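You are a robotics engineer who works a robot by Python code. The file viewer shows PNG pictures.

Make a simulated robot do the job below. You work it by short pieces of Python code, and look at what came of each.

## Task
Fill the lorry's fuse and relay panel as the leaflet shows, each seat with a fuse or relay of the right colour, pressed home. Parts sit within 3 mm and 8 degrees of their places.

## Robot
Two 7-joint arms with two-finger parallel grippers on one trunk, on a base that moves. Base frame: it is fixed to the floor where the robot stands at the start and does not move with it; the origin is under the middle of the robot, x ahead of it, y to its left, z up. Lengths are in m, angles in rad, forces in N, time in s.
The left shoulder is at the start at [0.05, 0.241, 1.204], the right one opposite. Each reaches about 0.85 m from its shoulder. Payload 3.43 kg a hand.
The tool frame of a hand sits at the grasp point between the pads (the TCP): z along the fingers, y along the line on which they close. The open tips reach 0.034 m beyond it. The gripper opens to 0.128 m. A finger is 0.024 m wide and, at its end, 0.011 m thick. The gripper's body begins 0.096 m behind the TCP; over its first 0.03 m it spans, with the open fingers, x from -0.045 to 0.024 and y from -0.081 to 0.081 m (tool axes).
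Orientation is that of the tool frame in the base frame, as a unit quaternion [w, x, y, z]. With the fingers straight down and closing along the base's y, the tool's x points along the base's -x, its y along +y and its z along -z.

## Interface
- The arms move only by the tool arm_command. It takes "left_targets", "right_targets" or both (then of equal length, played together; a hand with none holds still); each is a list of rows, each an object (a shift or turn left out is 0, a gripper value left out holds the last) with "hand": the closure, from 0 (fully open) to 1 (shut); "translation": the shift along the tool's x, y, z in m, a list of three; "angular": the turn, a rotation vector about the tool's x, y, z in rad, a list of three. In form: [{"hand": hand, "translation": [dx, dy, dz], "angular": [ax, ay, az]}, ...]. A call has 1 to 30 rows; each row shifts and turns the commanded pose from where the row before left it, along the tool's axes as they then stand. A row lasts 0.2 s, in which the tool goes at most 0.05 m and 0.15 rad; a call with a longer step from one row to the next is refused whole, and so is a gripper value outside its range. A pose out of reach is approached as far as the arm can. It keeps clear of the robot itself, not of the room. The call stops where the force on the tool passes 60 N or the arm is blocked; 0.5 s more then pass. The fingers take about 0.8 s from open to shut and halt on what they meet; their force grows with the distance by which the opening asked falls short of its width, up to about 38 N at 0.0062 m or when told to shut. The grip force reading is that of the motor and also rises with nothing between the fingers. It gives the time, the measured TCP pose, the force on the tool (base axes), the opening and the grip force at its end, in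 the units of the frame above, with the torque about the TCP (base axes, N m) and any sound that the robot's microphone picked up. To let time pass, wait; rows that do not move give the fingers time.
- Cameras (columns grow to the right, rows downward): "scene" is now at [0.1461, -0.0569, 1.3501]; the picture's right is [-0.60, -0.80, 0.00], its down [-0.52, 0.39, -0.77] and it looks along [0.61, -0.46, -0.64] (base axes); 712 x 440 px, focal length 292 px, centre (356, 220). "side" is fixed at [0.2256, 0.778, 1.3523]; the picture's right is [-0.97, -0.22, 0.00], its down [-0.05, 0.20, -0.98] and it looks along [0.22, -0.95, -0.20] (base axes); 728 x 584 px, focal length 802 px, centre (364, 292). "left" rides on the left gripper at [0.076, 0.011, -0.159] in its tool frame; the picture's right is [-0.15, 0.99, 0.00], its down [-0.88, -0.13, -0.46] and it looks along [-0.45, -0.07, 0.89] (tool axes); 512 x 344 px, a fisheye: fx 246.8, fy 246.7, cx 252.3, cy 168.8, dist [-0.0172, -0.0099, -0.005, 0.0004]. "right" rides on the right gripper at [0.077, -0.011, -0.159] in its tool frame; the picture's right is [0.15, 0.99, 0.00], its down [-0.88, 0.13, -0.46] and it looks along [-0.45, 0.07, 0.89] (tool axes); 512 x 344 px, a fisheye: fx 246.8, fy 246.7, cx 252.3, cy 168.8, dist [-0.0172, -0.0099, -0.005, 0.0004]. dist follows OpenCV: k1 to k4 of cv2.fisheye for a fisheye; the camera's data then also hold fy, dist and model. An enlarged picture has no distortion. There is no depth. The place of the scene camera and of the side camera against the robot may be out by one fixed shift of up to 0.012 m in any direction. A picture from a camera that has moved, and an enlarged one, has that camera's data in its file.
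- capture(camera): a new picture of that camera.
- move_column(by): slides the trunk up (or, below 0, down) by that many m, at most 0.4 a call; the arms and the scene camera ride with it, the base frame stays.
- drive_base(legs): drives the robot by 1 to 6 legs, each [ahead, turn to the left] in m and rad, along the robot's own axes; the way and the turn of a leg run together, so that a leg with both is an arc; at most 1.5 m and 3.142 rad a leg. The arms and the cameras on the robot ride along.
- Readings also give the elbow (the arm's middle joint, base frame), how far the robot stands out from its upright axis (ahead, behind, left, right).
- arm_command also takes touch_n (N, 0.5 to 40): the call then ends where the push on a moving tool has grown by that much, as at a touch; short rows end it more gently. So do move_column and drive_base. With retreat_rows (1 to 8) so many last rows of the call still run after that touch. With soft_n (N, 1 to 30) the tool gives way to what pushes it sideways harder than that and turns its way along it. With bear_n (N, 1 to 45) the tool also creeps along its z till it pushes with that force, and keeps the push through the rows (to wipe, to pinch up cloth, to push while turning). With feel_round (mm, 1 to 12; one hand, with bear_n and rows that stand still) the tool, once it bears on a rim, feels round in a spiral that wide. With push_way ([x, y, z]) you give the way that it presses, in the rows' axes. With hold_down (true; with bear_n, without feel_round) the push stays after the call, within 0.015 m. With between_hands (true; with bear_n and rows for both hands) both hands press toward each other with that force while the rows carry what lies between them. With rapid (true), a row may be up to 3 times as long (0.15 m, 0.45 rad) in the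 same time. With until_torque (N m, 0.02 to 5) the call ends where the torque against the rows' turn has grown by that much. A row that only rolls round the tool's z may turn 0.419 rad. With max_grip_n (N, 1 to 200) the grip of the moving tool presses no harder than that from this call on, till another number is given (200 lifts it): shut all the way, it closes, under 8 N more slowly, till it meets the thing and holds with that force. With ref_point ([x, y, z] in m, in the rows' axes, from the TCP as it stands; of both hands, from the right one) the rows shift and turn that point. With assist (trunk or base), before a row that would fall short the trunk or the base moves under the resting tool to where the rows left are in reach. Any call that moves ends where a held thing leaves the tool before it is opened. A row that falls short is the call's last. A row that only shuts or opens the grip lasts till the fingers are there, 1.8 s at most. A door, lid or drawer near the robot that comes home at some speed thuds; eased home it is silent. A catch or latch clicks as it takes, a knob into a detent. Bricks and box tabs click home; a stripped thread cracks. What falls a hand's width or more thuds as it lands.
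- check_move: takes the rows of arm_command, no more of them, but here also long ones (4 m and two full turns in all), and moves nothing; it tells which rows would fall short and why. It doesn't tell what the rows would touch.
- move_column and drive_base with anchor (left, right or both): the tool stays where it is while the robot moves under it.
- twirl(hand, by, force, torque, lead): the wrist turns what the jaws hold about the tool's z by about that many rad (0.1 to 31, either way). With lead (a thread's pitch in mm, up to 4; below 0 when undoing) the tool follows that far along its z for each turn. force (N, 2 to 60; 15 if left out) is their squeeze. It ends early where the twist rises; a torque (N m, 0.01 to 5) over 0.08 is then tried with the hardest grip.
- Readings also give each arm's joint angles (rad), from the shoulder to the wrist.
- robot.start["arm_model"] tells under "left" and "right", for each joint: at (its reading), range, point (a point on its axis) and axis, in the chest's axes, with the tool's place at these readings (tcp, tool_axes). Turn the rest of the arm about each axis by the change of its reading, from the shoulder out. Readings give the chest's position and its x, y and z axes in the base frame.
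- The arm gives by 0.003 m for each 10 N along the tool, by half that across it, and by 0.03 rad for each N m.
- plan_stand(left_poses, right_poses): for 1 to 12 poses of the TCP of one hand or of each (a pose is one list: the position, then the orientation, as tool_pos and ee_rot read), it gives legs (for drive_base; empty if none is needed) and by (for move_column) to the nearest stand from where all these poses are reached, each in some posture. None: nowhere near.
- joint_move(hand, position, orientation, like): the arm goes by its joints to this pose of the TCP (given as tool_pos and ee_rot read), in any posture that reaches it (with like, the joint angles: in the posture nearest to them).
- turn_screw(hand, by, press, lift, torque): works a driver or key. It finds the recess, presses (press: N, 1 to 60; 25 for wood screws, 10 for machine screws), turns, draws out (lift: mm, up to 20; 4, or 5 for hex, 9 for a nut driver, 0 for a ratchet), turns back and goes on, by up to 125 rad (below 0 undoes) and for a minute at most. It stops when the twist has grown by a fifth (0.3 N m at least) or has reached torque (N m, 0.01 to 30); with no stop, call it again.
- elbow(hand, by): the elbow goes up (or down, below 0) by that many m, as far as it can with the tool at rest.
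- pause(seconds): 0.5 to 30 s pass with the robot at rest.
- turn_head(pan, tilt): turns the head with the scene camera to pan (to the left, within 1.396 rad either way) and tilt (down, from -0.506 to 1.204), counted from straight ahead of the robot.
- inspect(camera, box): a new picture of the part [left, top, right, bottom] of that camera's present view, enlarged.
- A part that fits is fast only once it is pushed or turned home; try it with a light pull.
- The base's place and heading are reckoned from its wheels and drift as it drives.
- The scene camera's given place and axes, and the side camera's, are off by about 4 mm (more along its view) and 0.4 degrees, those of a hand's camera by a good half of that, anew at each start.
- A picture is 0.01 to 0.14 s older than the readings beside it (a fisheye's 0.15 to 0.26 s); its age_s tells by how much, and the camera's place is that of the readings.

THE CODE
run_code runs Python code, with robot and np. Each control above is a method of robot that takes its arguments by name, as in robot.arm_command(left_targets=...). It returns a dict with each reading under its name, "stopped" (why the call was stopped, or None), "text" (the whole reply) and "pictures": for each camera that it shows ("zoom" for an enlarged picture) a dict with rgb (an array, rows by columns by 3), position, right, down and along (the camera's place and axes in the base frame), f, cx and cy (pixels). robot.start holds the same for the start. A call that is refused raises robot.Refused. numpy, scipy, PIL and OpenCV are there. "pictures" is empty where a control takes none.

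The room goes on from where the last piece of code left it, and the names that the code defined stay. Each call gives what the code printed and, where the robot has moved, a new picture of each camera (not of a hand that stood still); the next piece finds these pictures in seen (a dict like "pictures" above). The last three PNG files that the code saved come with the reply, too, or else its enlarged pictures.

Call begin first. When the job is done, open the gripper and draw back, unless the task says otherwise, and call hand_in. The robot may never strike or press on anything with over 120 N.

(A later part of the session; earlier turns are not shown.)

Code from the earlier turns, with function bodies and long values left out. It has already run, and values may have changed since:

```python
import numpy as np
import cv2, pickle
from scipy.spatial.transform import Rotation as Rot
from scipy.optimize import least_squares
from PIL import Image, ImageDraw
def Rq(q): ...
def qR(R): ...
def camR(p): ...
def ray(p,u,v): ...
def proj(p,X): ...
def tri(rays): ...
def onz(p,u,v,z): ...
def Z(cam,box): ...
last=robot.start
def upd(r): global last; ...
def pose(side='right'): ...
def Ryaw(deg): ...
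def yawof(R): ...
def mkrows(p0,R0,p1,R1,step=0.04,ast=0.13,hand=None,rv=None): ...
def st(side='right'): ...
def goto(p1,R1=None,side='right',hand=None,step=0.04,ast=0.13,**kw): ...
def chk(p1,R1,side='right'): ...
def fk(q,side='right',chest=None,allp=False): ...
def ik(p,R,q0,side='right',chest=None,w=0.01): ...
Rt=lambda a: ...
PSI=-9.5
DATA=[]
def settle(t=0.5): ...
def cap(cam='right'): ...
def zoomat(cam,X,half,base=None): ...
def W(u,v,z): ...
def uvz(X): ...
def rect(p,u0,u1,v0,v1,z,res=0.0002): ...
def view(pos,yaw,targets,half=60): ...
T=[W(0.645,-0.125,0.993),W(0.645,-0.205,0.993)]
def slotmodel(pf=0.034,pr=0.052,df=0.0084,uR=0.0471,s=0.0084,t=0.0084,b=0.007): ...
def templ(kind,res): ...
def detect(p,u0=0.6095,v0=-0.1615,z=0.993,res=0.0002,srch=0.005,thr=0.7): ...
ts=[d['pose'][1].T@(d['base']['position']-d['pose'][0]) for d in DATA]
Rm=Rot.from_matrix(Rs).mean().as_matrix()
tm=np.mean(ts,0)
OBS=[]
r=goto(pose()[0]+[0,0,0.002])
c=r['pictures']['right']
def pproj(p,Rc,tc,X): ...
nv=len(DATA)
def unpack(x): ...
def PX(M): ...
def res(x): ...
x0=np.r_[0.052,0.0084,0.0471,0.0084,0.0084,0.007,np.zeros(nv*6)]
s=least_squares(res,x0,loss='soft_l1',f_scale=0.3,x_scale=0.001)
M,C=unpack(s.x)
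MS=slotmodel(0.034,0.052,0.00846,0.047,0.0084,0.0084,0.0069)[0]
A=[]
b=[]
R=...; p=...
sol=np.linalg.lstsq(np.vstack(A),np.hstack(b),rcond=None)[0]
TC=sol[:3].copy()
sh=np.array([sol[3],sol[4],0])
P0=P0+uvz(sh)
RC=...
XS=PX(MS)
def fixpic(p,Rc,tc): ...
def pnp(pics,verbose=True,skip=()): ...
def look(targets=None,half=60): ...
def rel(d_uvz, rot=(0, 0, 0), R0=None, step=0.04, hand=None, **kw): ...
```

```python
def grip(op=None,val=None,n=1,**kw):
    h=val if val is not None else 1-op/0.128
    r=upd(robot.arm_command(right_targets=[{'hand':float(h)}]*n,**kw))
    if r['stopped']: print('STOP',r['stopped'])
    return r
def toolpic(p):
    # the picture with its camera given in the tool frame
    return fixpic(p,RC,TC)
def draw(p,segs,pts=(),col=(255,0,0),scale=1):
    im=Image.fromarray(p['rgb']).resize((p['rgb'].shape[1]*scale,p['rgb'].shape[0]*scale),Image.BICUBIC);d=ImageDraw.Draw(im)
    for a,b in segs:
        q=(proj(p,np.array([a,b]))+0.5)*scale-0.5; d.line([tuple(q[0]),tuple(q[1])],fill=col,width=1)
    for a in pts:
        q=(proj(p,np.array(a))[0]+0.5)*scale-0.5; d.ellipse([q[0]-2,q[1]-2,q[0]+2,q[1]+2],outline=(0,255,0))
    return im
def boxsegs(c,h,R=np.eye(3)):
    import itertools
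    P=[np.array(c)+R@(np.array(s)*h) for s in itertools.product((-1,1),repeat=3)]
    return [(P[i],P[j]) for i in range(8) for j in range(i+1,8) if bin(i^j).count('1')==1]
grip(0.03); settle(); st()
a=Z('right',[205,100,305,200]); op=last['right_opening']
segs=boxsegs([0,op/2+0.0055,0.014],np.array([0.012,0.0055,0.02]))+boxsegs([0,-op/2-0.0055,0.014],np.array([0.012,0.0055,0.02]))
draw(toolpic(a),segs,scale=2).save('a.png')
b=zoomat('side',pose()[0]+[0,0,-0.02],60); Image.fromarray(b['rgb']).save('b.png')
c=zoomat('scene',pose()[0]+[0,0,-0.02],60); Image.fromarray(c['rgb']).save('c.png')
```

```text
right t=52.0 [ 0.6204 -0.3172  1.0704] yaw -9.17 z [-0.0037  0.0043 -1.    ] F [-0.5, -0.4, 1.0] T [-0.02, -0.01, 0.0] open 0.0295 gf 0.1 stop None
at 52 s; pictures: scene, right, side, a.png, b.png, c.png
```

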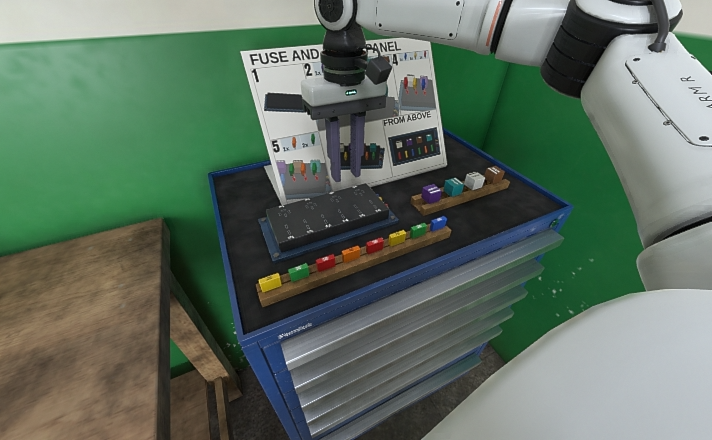

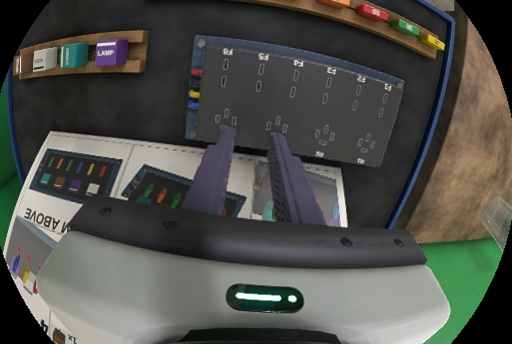

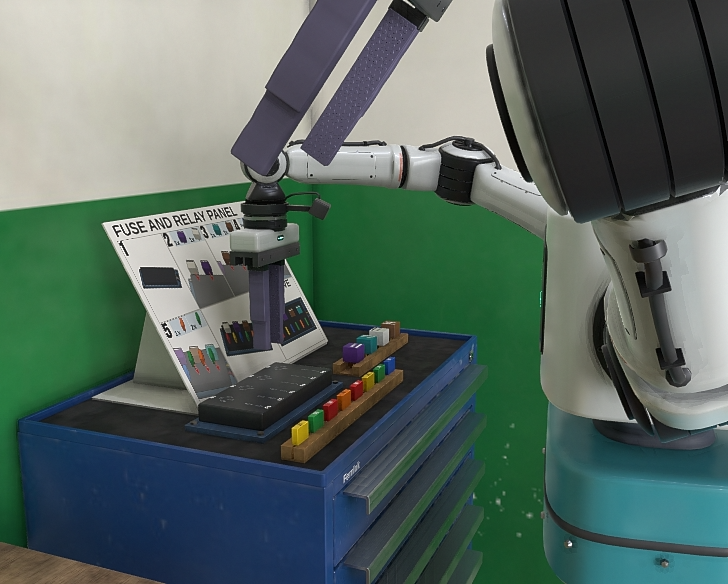

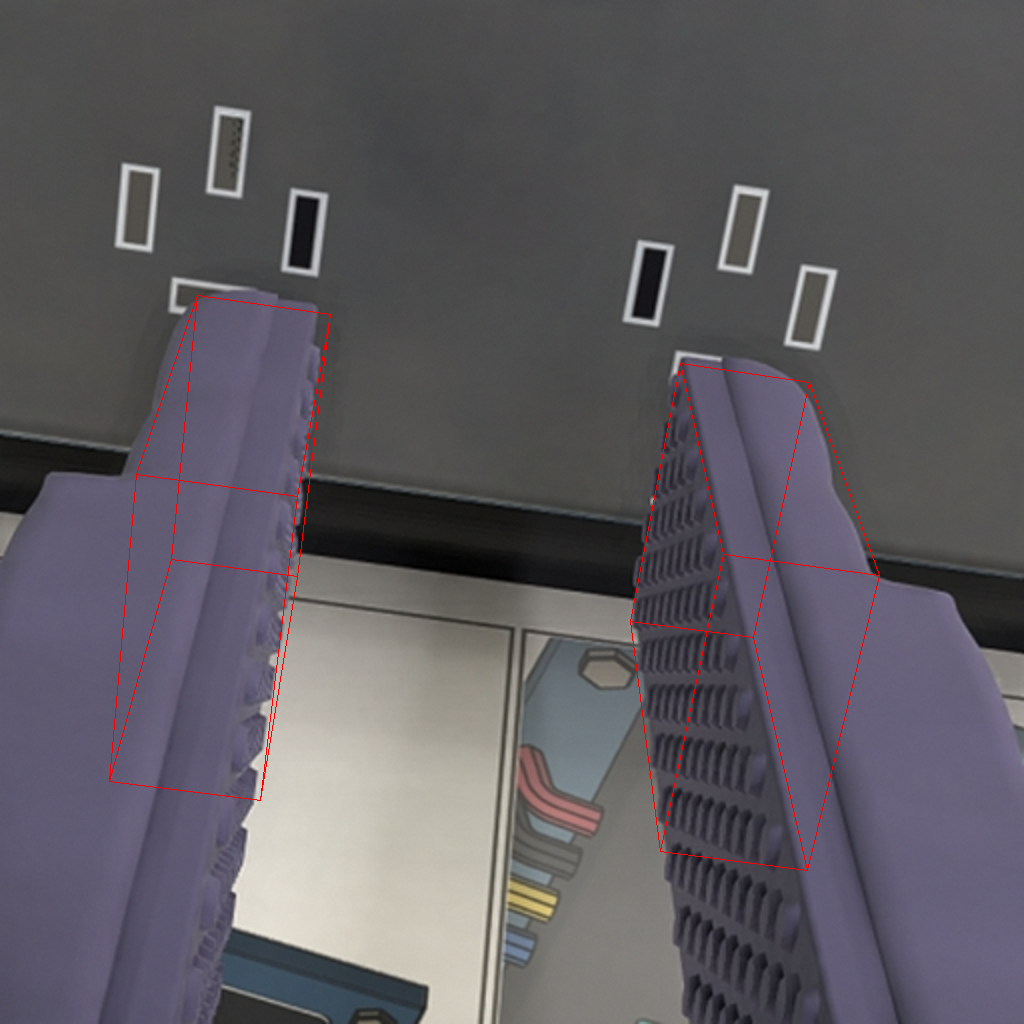

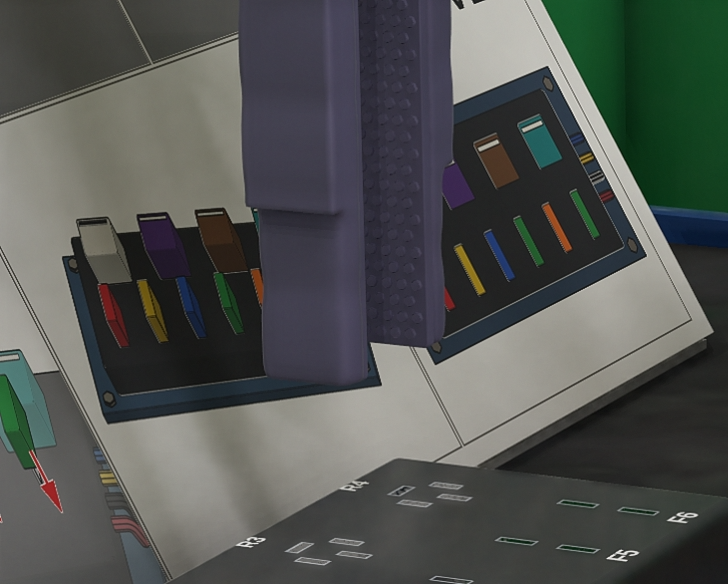

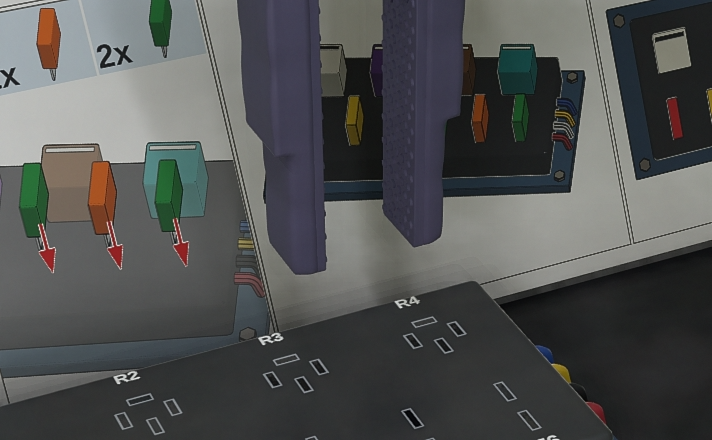

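```python
def corr(p):
    # apply the mount calibration to a hand picture with reported pose, averaged with the tool reading
    Rt1=camR(p)@Rm.T; pt1=np.array(p['position'])-Rt1@tm
    pt2,Rt2=pose()
    Rt_=Rot.from_matrix([Rt1,Rt2]).mean().as_matrix(); pt=(pt1+pt2)/2
    q=fixpic(p,Rt_@RC,pt+Rt_@TC); q['tool']=(pt,Rt_); return q
grip(0.08)
RV=[]
for pos in [W(0.61,-0.405,1.075),W(0.61,-0.52,1.075),W(0.56,-0.47,1.075)]:
    goto(pos,Ryaw(PSI)); settle(); st()
    RV.append([corr(p) for p in look([W(0.602,-0.405,0.99),W(0.602,-0.523,0.99)],62)])
ims=[np.maximum(*[rect(p,0.57,0.635,-0.585,-0.345,0.997,0.0002) for p in v]) for v in RV]
Image.fromarray(np.vstack(ims)).save('a.png')
Image.fromarray(np.hstack([RV[1][1]['rgb'],RV[0][0]['rgb']])).save('b.png')
```

```text
right t=55.2 [ 0.5332 -0.4992  1.0745] yaw -9.52 z [-0.0058  0.0025 -1.    ] F [0.5, -0.1, -0.2] T [0.02, -0.01, 0.03] open 0.0796 gf 0.0 stop None
right t=56.7 [ 0.5131 -0.6148  1.0769] yaw -9.64 z [ 0.0035 -0.0063 -1.    ] F [-1.0, 0.9, -0.6] T [-0.02, 0.0, -0.02] open 0.0796 gf 0.1 stop None
right t=58.0 [ 0.4771 -0.5561  1.0725] yaw -9.64 z [ 0.0042  0.0017 -1.    ] F [0.5, -0.9, 0.4] T [-0.01, 0.01, -0.01] open 0.0796 gf 0.2 stop None
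at 58 s; pictures: scene, right, side, a.png, b.png
```

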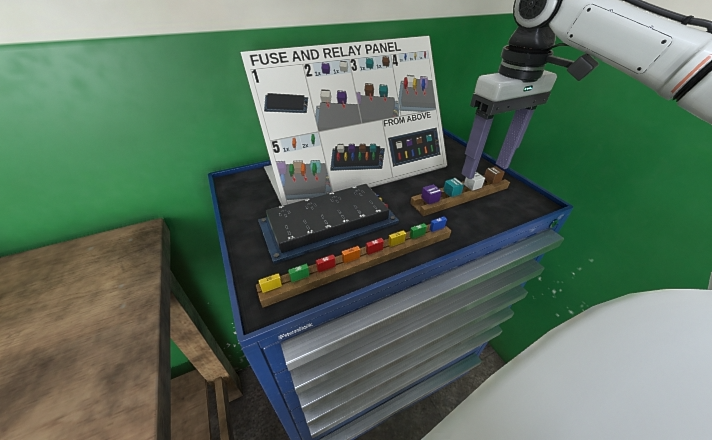

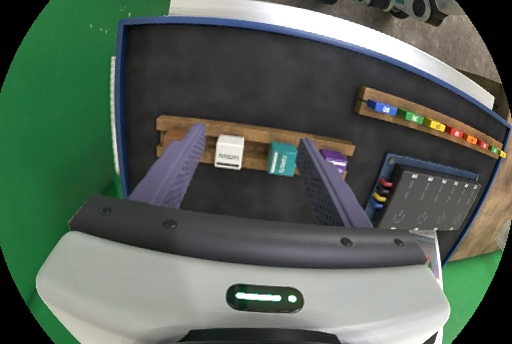

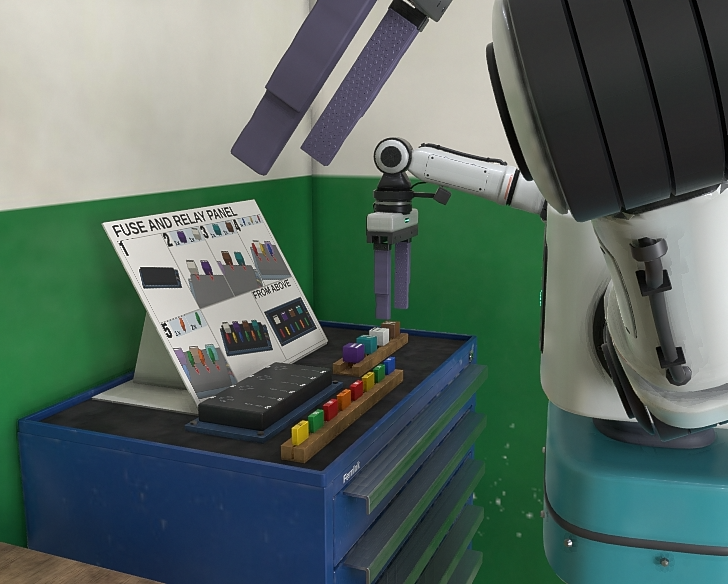

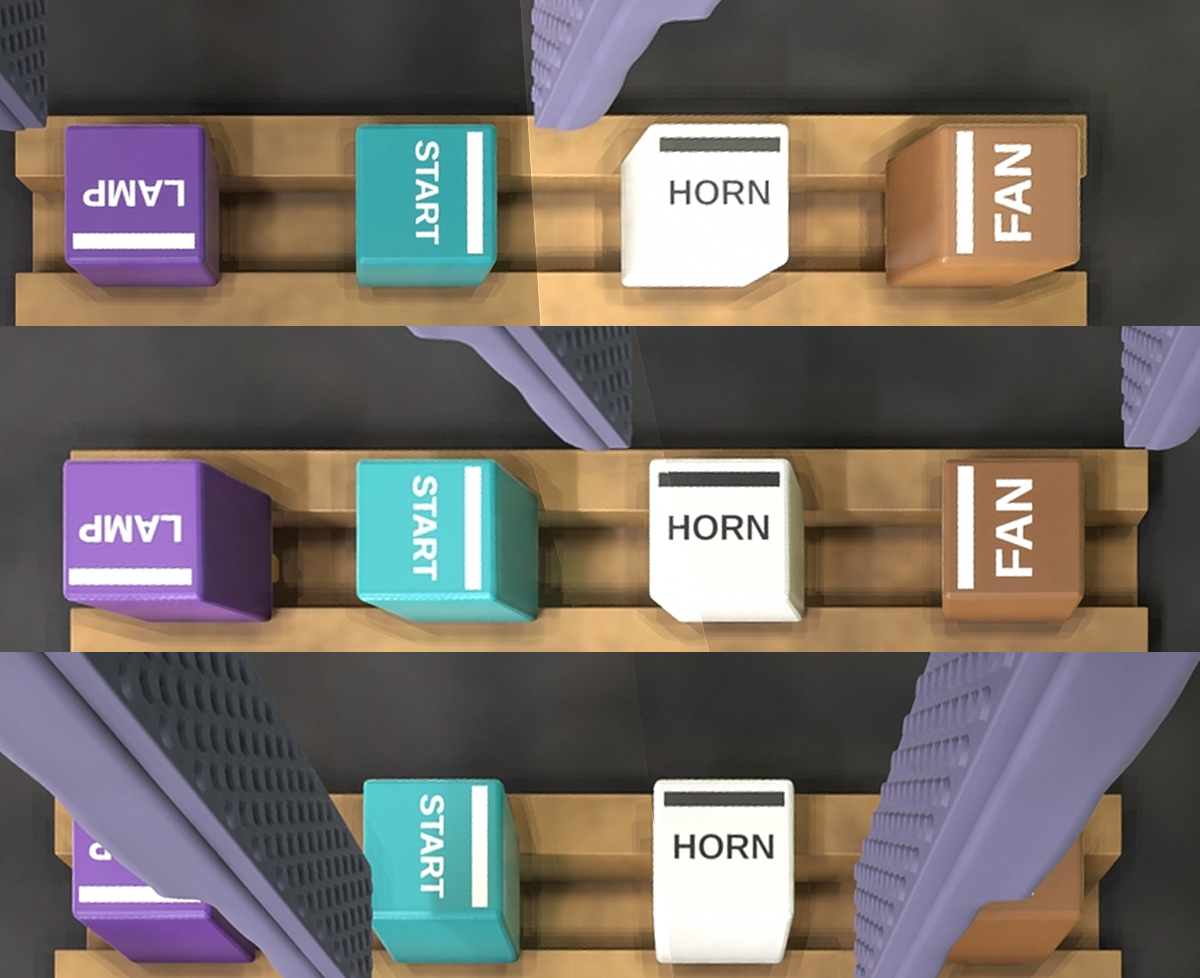

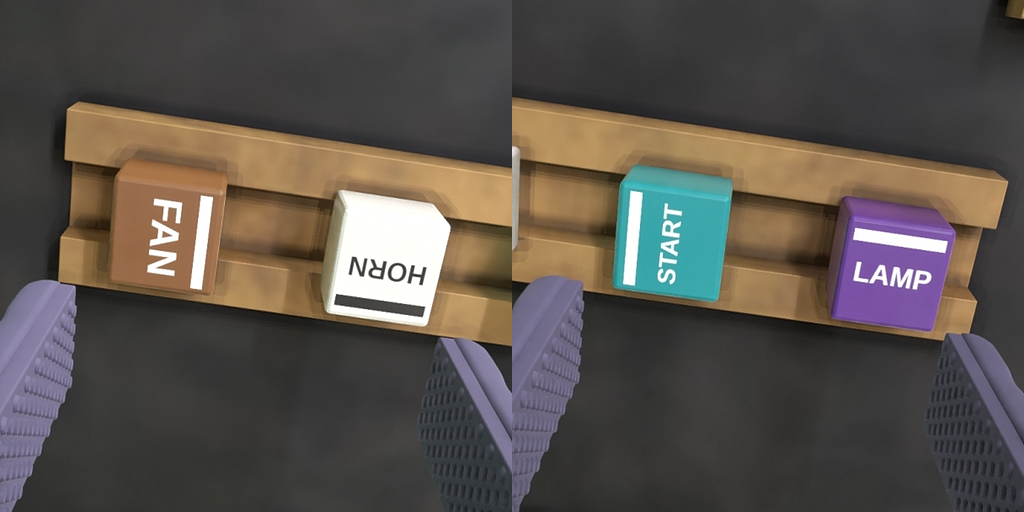

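```python
EST=[pose()[0].copy(),pose()[1].copy()]
def fuse_est(p,R,k):
    EST[0]=EST[0]+k*(p-EST[0]); EST[1]=EST[1]@Rot.from_rotvec(k*Rot.from_matrix(EST[1].T@R).as_rotvec()).as_matrix()
def mv(p1=None,yaw=None,R1=None,step=0.04,hand=None,k=0.25,**kw):
    p0,R0=EST
    if p1 is None: p1=p0
    if R1 is None: R1=R0 if yaw is None else Ryaw(PSI+yaw)
    rows=mkrows(p0,R0,np.array(p1,float),R1,step,0.13,hand)
    for i in range(0,len(rows),30):
        r=upd(robot.arm_command(right_targets=rows[i:i+30],**kw))
        if r['stopped']: break
    if r['stopped']:
        print('STOP',r['stopped']); EST[0],EST[1]=pose()
    else:
        EST[0]=np.array(p1,float);EST[1]=R1.copy(); fuse_est(*pose(),k)
    return r
def su():
    p,R=pose(); print('t=%.1f'%last['clock'],'read',(uvz(p)*1000).round(1),'est',(uvz(EST[0])*1000).round(1),'yaw %.2f'%(yawof(R)-PSI),'z',(uvz(R[:,2])*1000).round(1)[:2],'F',uvz(last['right_wrist_force']).round(1),'T',uvz(last['right_ft_torque']).round(2),'open',last['right_opening'],'gf',last['right_gripper_force'],[ (k,last[k]) for k in last if 'sound' in k or 'heard' in k])
def trect(p,z,hx=0.025,hy=0.03,res=0.0001,cx=0,cy=0):
    # rectified in the tool frame at tool depth z; up = -x(tool) , left = +y(tool)
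    xs=np.arange(-hx,hx,res)+cx; ys=np.arange(hy,-hy,-res)+cy
    xx,yy=np.meshgrid(xs,ys,indexing='ij'); X=np.stack([xx,yy,np.full_like(xx,z)],-1)
    px=proj(toolpic(p),X.reshape(-1,3)).reshape(len(xs),len(ys),2).astype(np.float32)
    return cv2.remap(p['rgb'],px[...,0],px[...,1],cv2.INTER_CUBIC)
def grid(im,res=0.0001,step=0.005,hw=None):
    I=Image.fromarray(im);d=ImageDraw.Draw(I);H,Wd=im.shape[:2]
    d.line([(Wd/2,0),(Wd/2,H)],fill=(255,0,0));d.line([(0,H/2),(Wd,H/2)],fill=(255,0,0))
    if hw is not None: d.rectangle([Wd/2-hw[1]/res,H/2-hw[0]/res,Wd/2+hw[1]/res,H/2+hw[0]/res],outline=(0,255,255))
    return np.array(I)
def tzoom(z,half=43):
    base=cap(); u,v=proj(toolpic(base),[0,0,z])[0]
    return Z('right',[int(u-half),int(v-half),int(u+half),int(v+half)])
REL={'purple':(0.5953,-0.372),'teal':(0.5953,-0.4305),'white':(0.5953,-0.489),'brown':(0.5953,-0.5475)}
ZR=0.997
mv(W(*REL['white'],1.07),yaw=0,hand=1-0.044/0.128); mv(W(*REL['white'],1.042),yaw=0); settle(); su()
zt=EST[0][2]-ZR
a=tzoom(zt); Image.fromarray(np.hstack([grid(trect(a,zt,hx=0.0256),hw=(0.014,0.014))[:512],a['rgb']])).save('a.png')
b=zoomat('side',W(*REL['white'],1.0),60); Image.fromarray(b['rgb']).save('b.png')
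```

```text
t=60.0 read [ 595.1 -488.3 1042.8] est [ 595.2 -488.8 1042.1] yaw 0.21 z [-3.8 -2.3] F [-0.7 -0.  -0.3] T [ 0.01  0.01 -0.01] open 0.0438 gf 0.2 []
at 60 s; pictures: scene, right, side, a.png, b.png
```

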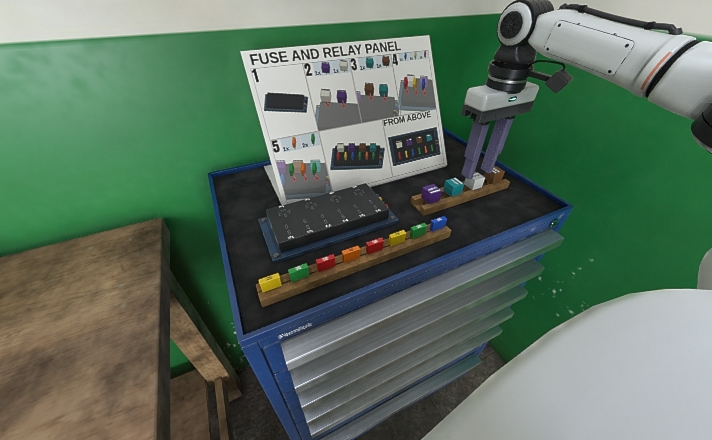

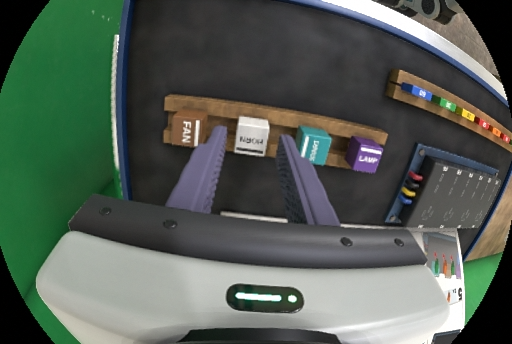

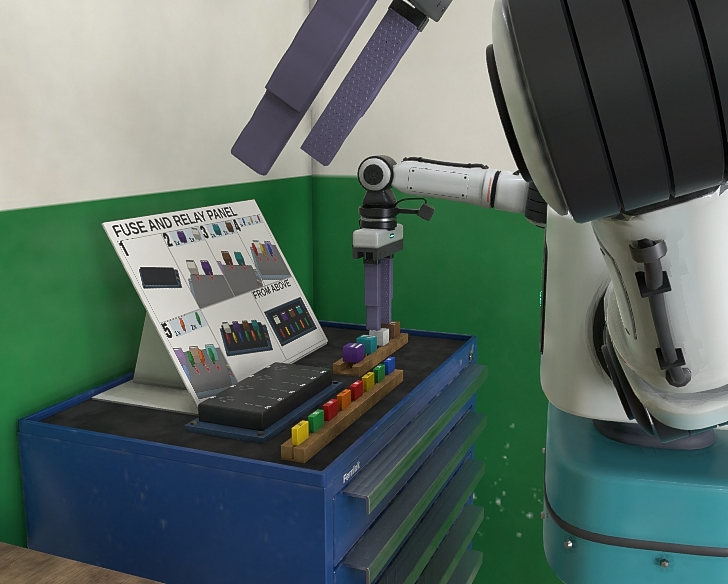

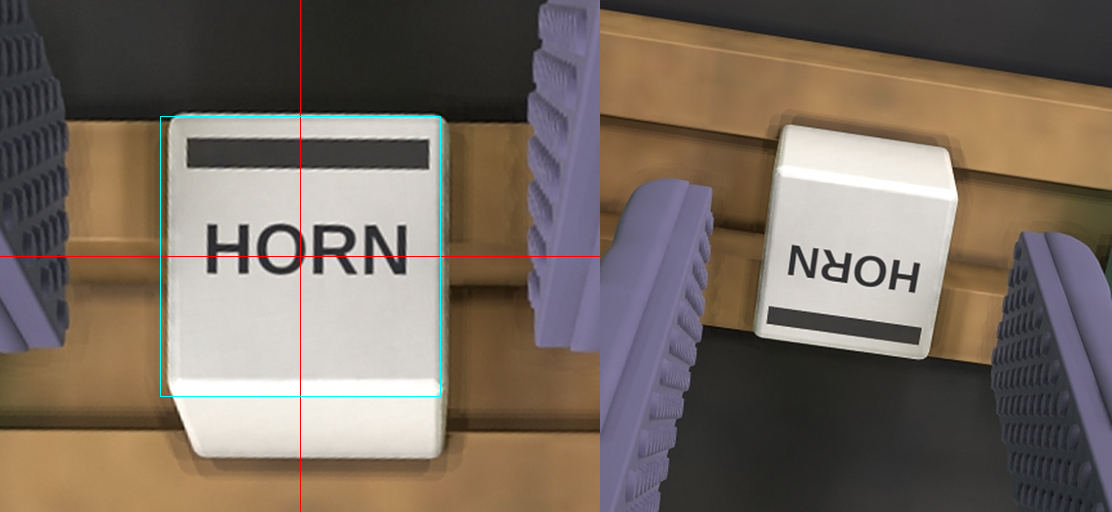

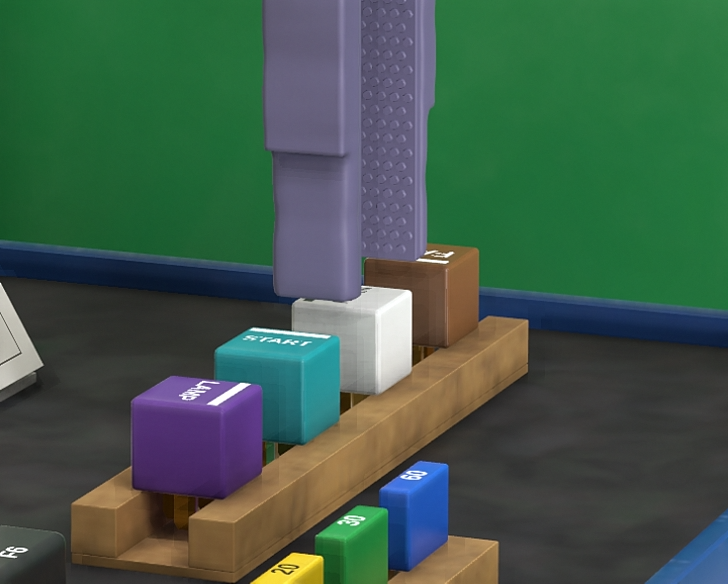

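```python
mv(W(0.5955,-0.4895,1.012),yaw=0,step=0.01,touch_n=5); settle(); su()
zt=EST[0][2]-ZR
a=tzoom(zt); Image.fromarray(np.hstack([grid(trect(a,zt,hx=0.0256),hw=(0.014,0.014))[:512],a['rgb']])).save('a.png')
b=zoomat('side',W(*REL['white'],0.99),60); Image.fromarray(b['rgb']).save('b.png')
b=zoomat('scene',W(*REL['white'],0.99),60); Image.fromarray(b['rgb']).save('c.png')
```

```text
t=62.2 read [ 594.9 -488.  1013.3] est [ 595.3 -489.1 1012.3] yaw 0.21 z [-0.2  2. ] F [ 0.1 -0.5 -0.2] T [-0.01  0.03  0.02] open 0.0438 gf 0.0 []
at 62 s; pictures: scene, right, side, a.png, b.png, c.png
```

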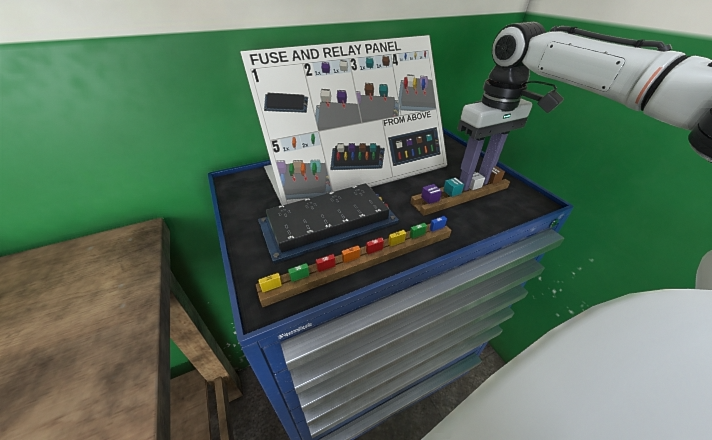

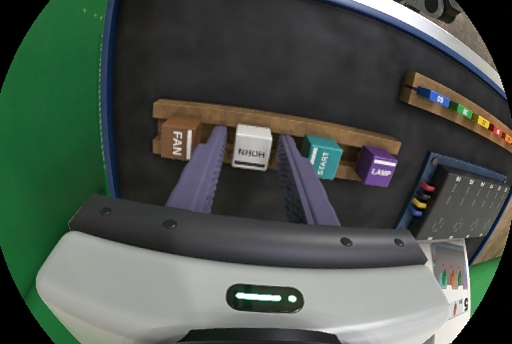

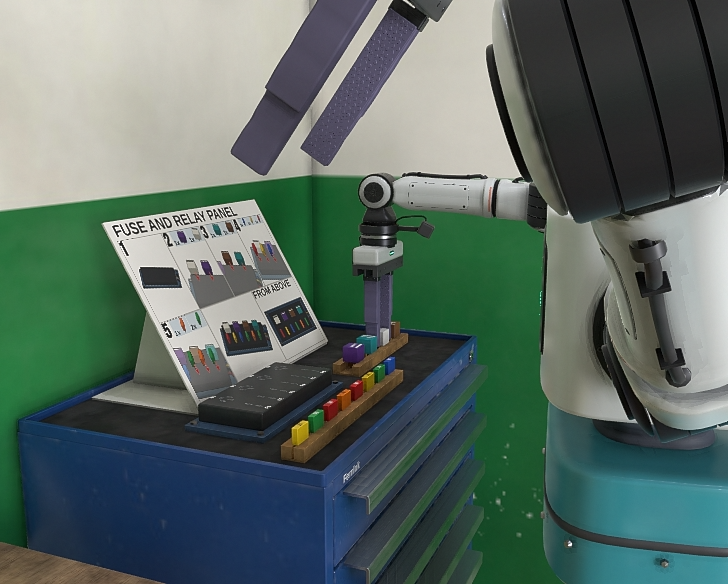

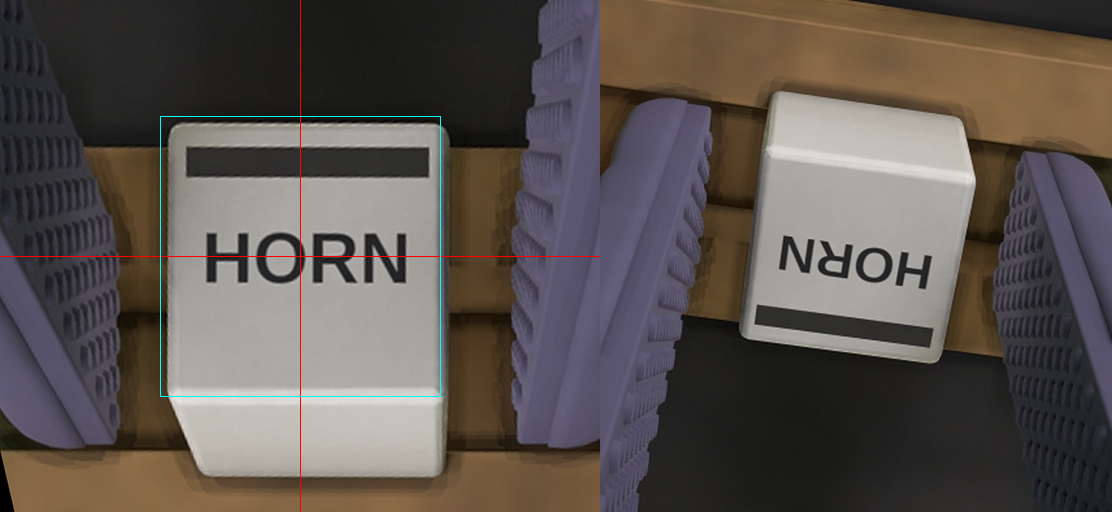

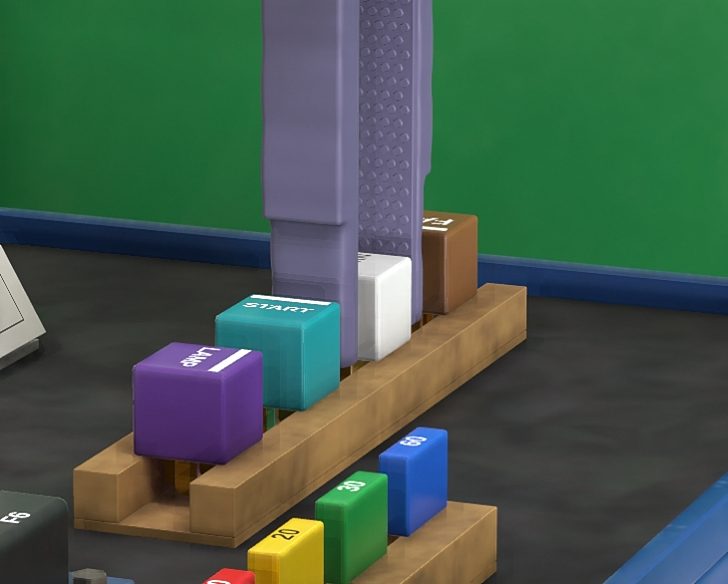

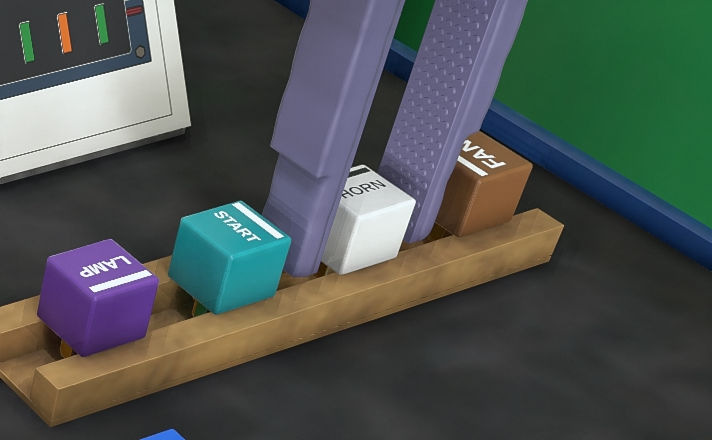

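```python
mv(EST[0]+W(-0.0006,-0.0006,0),k=0)
grip(val=1.0,max_grip_n=12); su()
grip(val=1.0,max_grip_n=200); settle(); su()
a0=tzoom(0.015)
mv(EST[0]+[0,0,0.02],step=0.005); su()
mv(EST[0]+[0,0,0.035],step=0.02); settle(); su()
a=tzoom(0.015); Image.fromarray(np.hstack([grid(trect(x,0.0153,hx=0.0256),hw=(0.014,0.014))[:512] for x in (a0,a)])).save('a.png')
b=zoomat('side',EST[0]+[0,0,-0.03],60); Image.fromarray(b['rgb']).save('b.png')
b=zoomat('scene',EST[0]+[0,0,-0.03],60); Image.fromarray(b['rgb']).save('c.png')
```

```text
t=64.3 read [ 595.3 -488.4 1014.3] est [ 594.7 -489.7 1012.3] yaw 0.21 z [-0.2  2. ] F [ 0.1 -0.8  0.7] T [-0.01  0.02 -0.03] open 0.0275 gf 11.1 []
t=65.3 read [ 595.3 -488.4 1014.3] est [ 594.7 -489.7 1012.3] yaw 0.32 z [1.6 4.2] F [-0.1  0.9 -0.4] T [-0.01 -0.03  0.  ] open 0.0266 gf 37.5 []
t=66.7 read [ 595.2 -489.4 1032.7] est [ 594.8 -489.6 1032.4] yaw 0.21 z [1.5 6.1] F [ 0.3  0.6 -0.4] T [-0.01  0.02  0.  ] open 0.0266 gf 37.5 []
t=68.1 read [ 595.9 -489.7 1066.8] est [ 595.1 -489.7 1067.3] yaw 0.21 z [-0.3  4. ] F [ 0.1  0.  -0.8] T [0.   0.   0.01] open 0.0266 gf 38.0 []
at 68 s; pictures: scene, right, side, a.png, b.png, c.png
```

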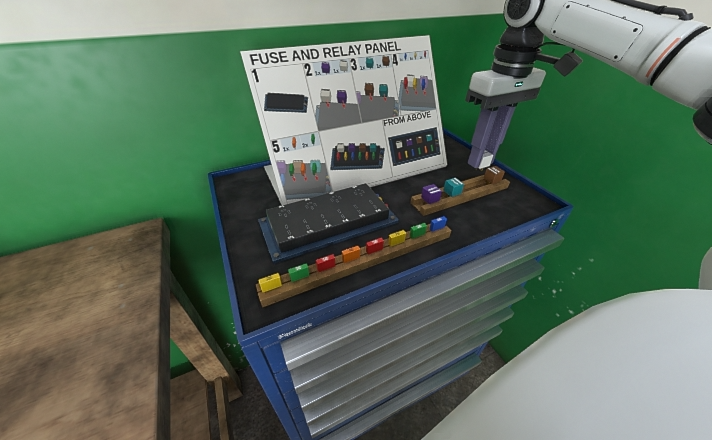

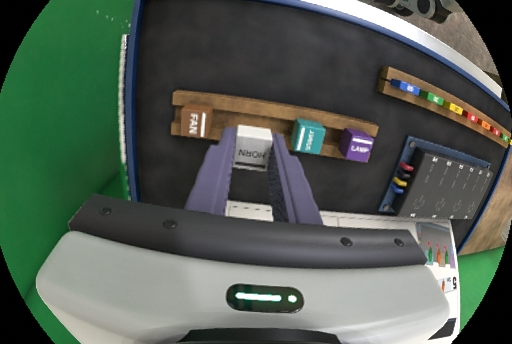

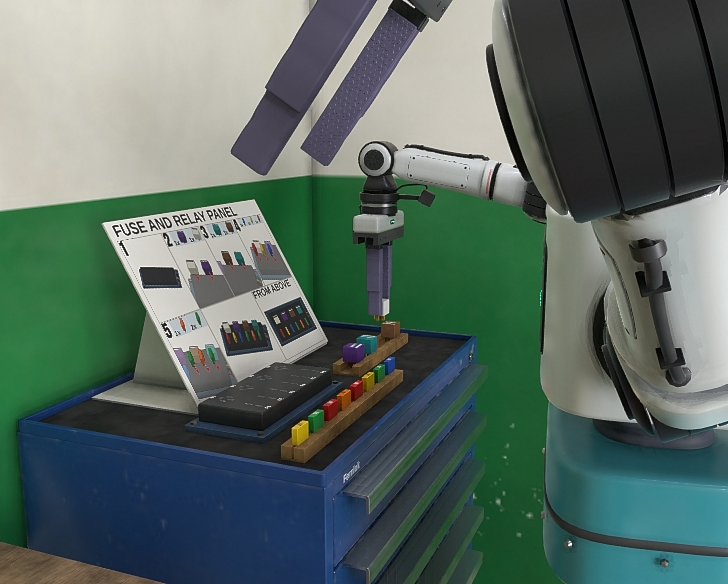

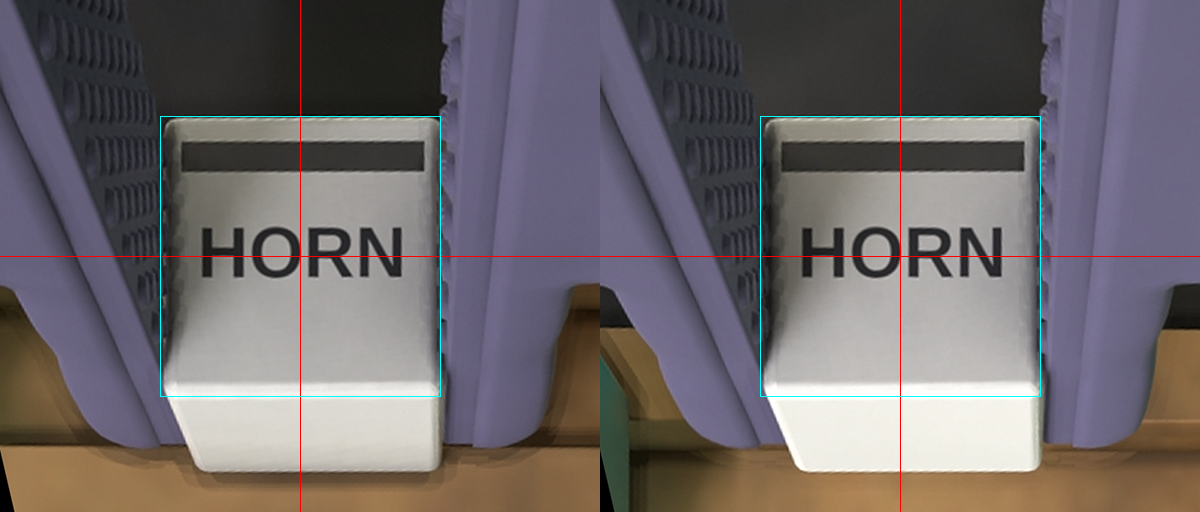

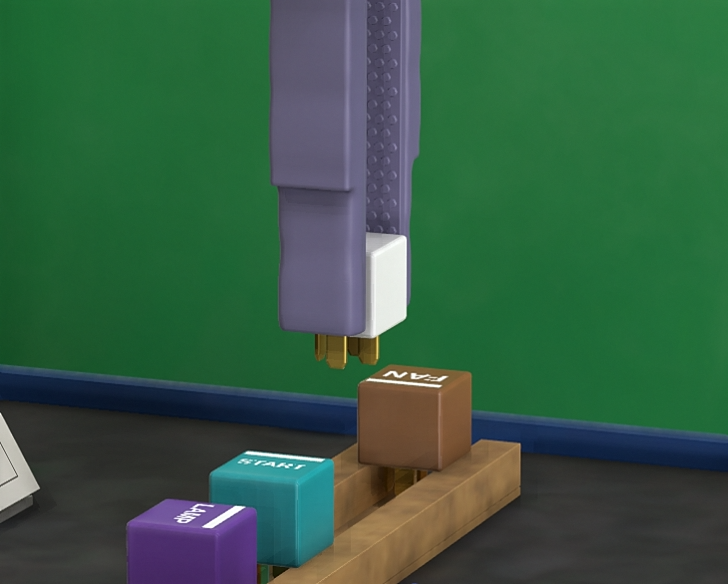

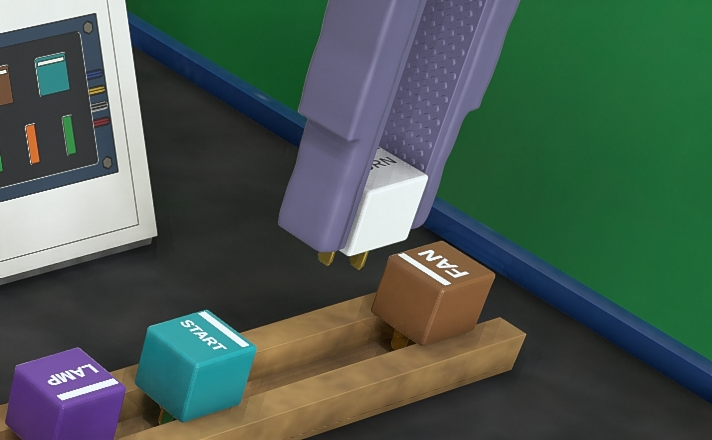

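```python
def seat(n):
    i=int(n[1])-1
    return np.array([P0[0]+0.047,P0[1]+(1.5-i)*0.052]) if n[0]=='R' else np.array([P0[0],P0[1]+(2.5-i)*0.034])
mv(W(*seat('R1'),1.075),yaw=0); mv(W(*seat('R1'),1.052),yaw=0,step=0.01); settle(); su()
pt,Rt_,Rc,tc=pnp(look([W(0.635,-0.10,0.991),W(0.635,-0.19,0.991)],55)); print(seat('R1'))
a=tzoom(0.04); Image.fromarray(a['rgb']).save('a.png')
b=zoomat('side',W(*seat('R1'),1.0),60); Image.fromarray(b['rgb']).save('b.png')
c=zoomat('scene',W(*seat('R1'),1.0),59); Image.fromarray(c['rgb']).save('c.png')
```

```text
t=72.1 read [ 659.2  -82.8 1053.4] est [ 659.   -82.4 1052.3] yaw 0.32 z [-0.2  2. ] F [-0.1 -0.3 -0.5] T [ 0.    0.   -0.04] open 0.0266 gf 37.5 []
pnp n=27 rms=0.11 tcp uvz [ 659.22  -82.88 1052.64] yaw 0.23 zaxis [-0.1  0.3] | read [ 659.2  -82.8 1053.4]
[ 0.6589 -0.0822]
at 72 s; pictures: scene, right, side, a.png, b.png, c.png
```

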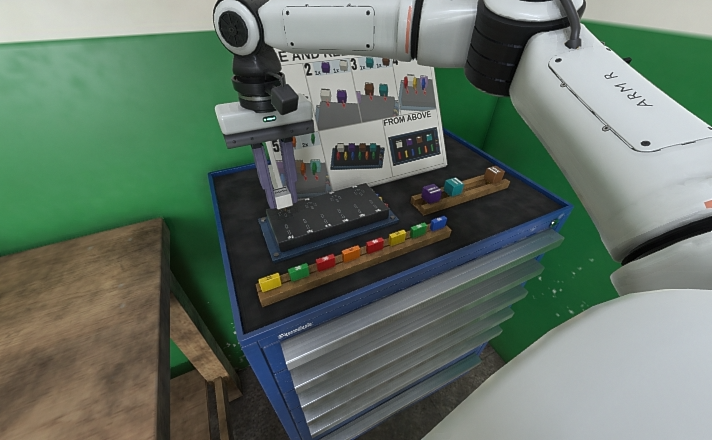

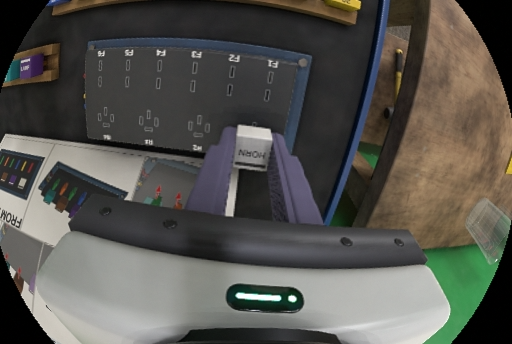

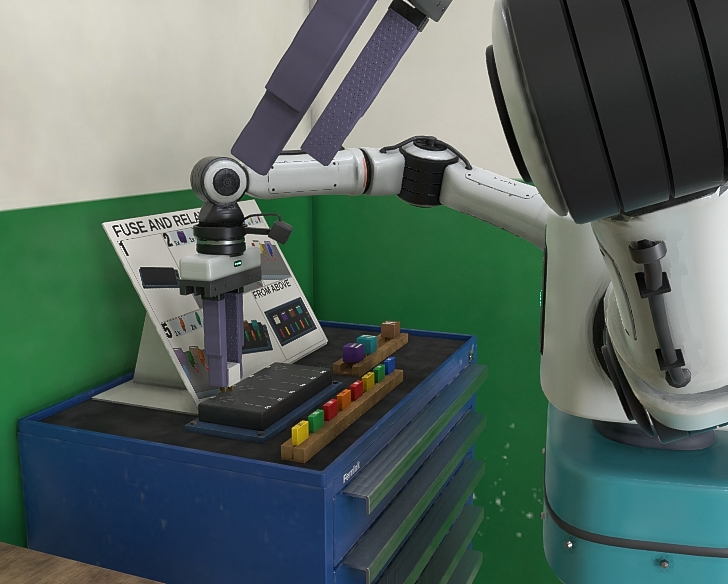

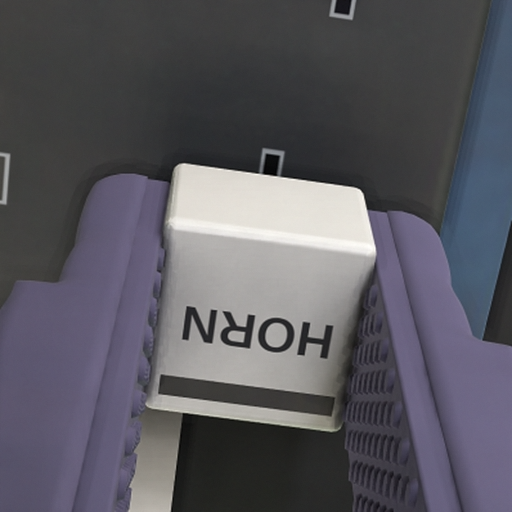

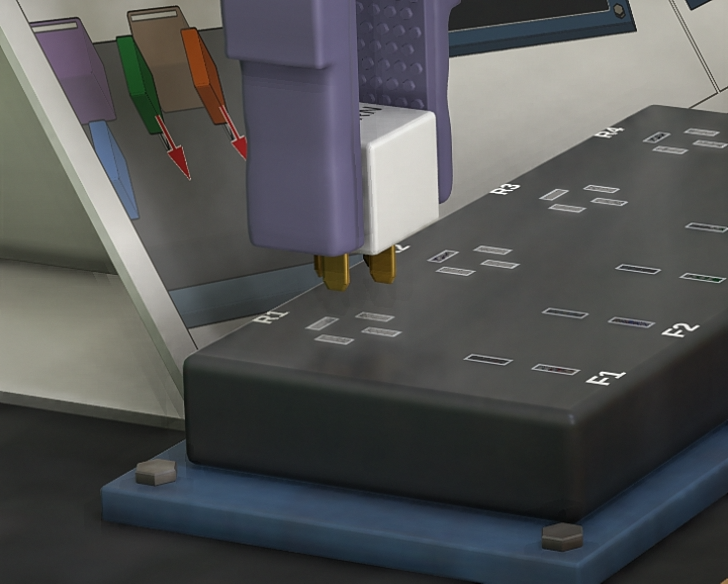

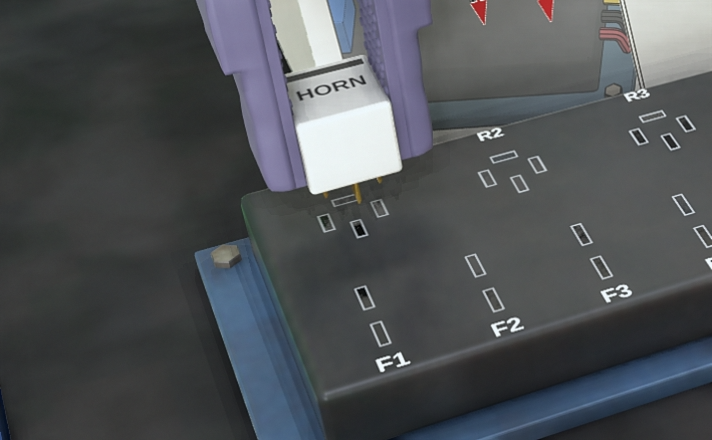

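```python
def regcam(p,u0,v0,thr=0.55,sig=(0.01,0.01)):
    o=detect(p,u0=u0,v0=v0,z=P0[2],srch=0.004,thr=thr)
    med=np.median([x[2] for x in o.values()],0)
    obs=[(i,px) for i,(px,s,off) in o.items() if np.abs(off-med).max()<0.002]
    R0=camR(p);t0=np.array(p['position'])
    def f(x):
        Rc=Rot.from_rotvec(x[3:]).as_matrix()@R0
        return np.r_[np.ravel([pproj(p,Rc,t0+x[:3],XS[i])[0]-px for i,px in obs]),x[3:]/sig[1]*0.3,x[:3]/sig[0]*0.3]
    s=least_squares(f,np.zeros(6),loss='soft_l1',f_scale=0.5,x_scale=0.001)
    print('reg n',len(obs),'rms %.2f'%np.sqrt(np.mean(s.fun[:-6]**2)),s.x)
    return fixpic(p,Rot.from_rotvec(s.x[3:]).as_matrix()@R0,t0+s.x[:3])
# rough offsets from one known slot (F1 rear slot)
for nm,p,px in (('side',b,(487,359)),('scene',c,(364,297))):
    X=uvz(onz(p,*px,P0[2])); off=X[:2]-MS[0]; print(nm,off)
    q=regcam(p,*off)
    if nm=='side': SIDE=q
    else: SCENE=q
def sidepic(X,half=60):
    base=cap('side'); p=zoomat('side',X,half,fixpic(base,camR(SIDE),SIDE['position'])); return fixpic(p,camR(SIDE),SIDE['position'])
def scenepic(X,half=59,reg=True):
    base=cap('scene'); p=zoomat('scene',X,half,fixpic(base,camR(SCENE),SCENE['position'])); q=fixpic(p,camR(SCENE),SCENE['position'])
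    if reg:
        try: q=regcam(q,P0[0],P0[1],sig=(0.002,0.002))
        except Exception as e: print('reg failed',e)
    return q
def slotlines(n,h=0.012):
    idx=[i for i,x in enumerate(slotmodel()[2]) if x==n]
    return [(XS[i],XS[i]+[0,0,h]) for i in idx]
def crop(p,X,w=110,h=90,scale=4,segs=()):
    im=draw(p,segs,scale=scale); u,v=proj(p,X)[0]*scale
    return np.array(im.crop((int(u-w*scale),int(v-h*scale),int(u+w*scale),int(v+h*scale))))
mv(EST[0]+W(-0.0002,0.0009,-0.007),k=0,step=0.004); settle(); su()
pt,Rt_,Rc,tc=pnp(look([W(0.635,-0.10,0.991),W(0.635,-0.19,0.991)],55))
X=W(*seat('R1'),0.997)
b=sidepic(X);c=scenepic(X)
Image.fromarray(np.hstack([crop(b,X,80,60,4,slotlines('R1')),crop(c,X,64,48,5,slotlines('R1'))])).save('a.png')
```

```text
side [ 0.6163 -0.1614]
reg n 23 rms 0.06 [-0.0059  0.0042 -0.0034 -0.0034 -0.0017  0.0008]
scene [ 0.6252 -0.1611]
reg n 19 rms 0.09 [-0.0043  0.0001 -0.0073 -0.008   0.0034  0.0081]
t=73.3 read [ 659.7  -82.8 1045.4] est [ 658.8  -81.5 1045.3] yaw 0.32 z [-0.2  2. ] F [ 0.1 -0.1 -0.1] T [ 0.02 -0.03 -0.01] open 0.0266 gf 37.6 []
pnp n=27 rms=0.14 tcp uvz [ 659.08  -82.25 1045.5 ] yaw 0.24 zaxis [ 0.5 -1.2] | read [ 659.7  -82.8 1045.4]
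reg n 18 rms 0.04 [-0.0001 -0.0001  0.0001  0.0002  0.0001  0.0001]
at 73 s; pictures: scene, right, side, a.png
```

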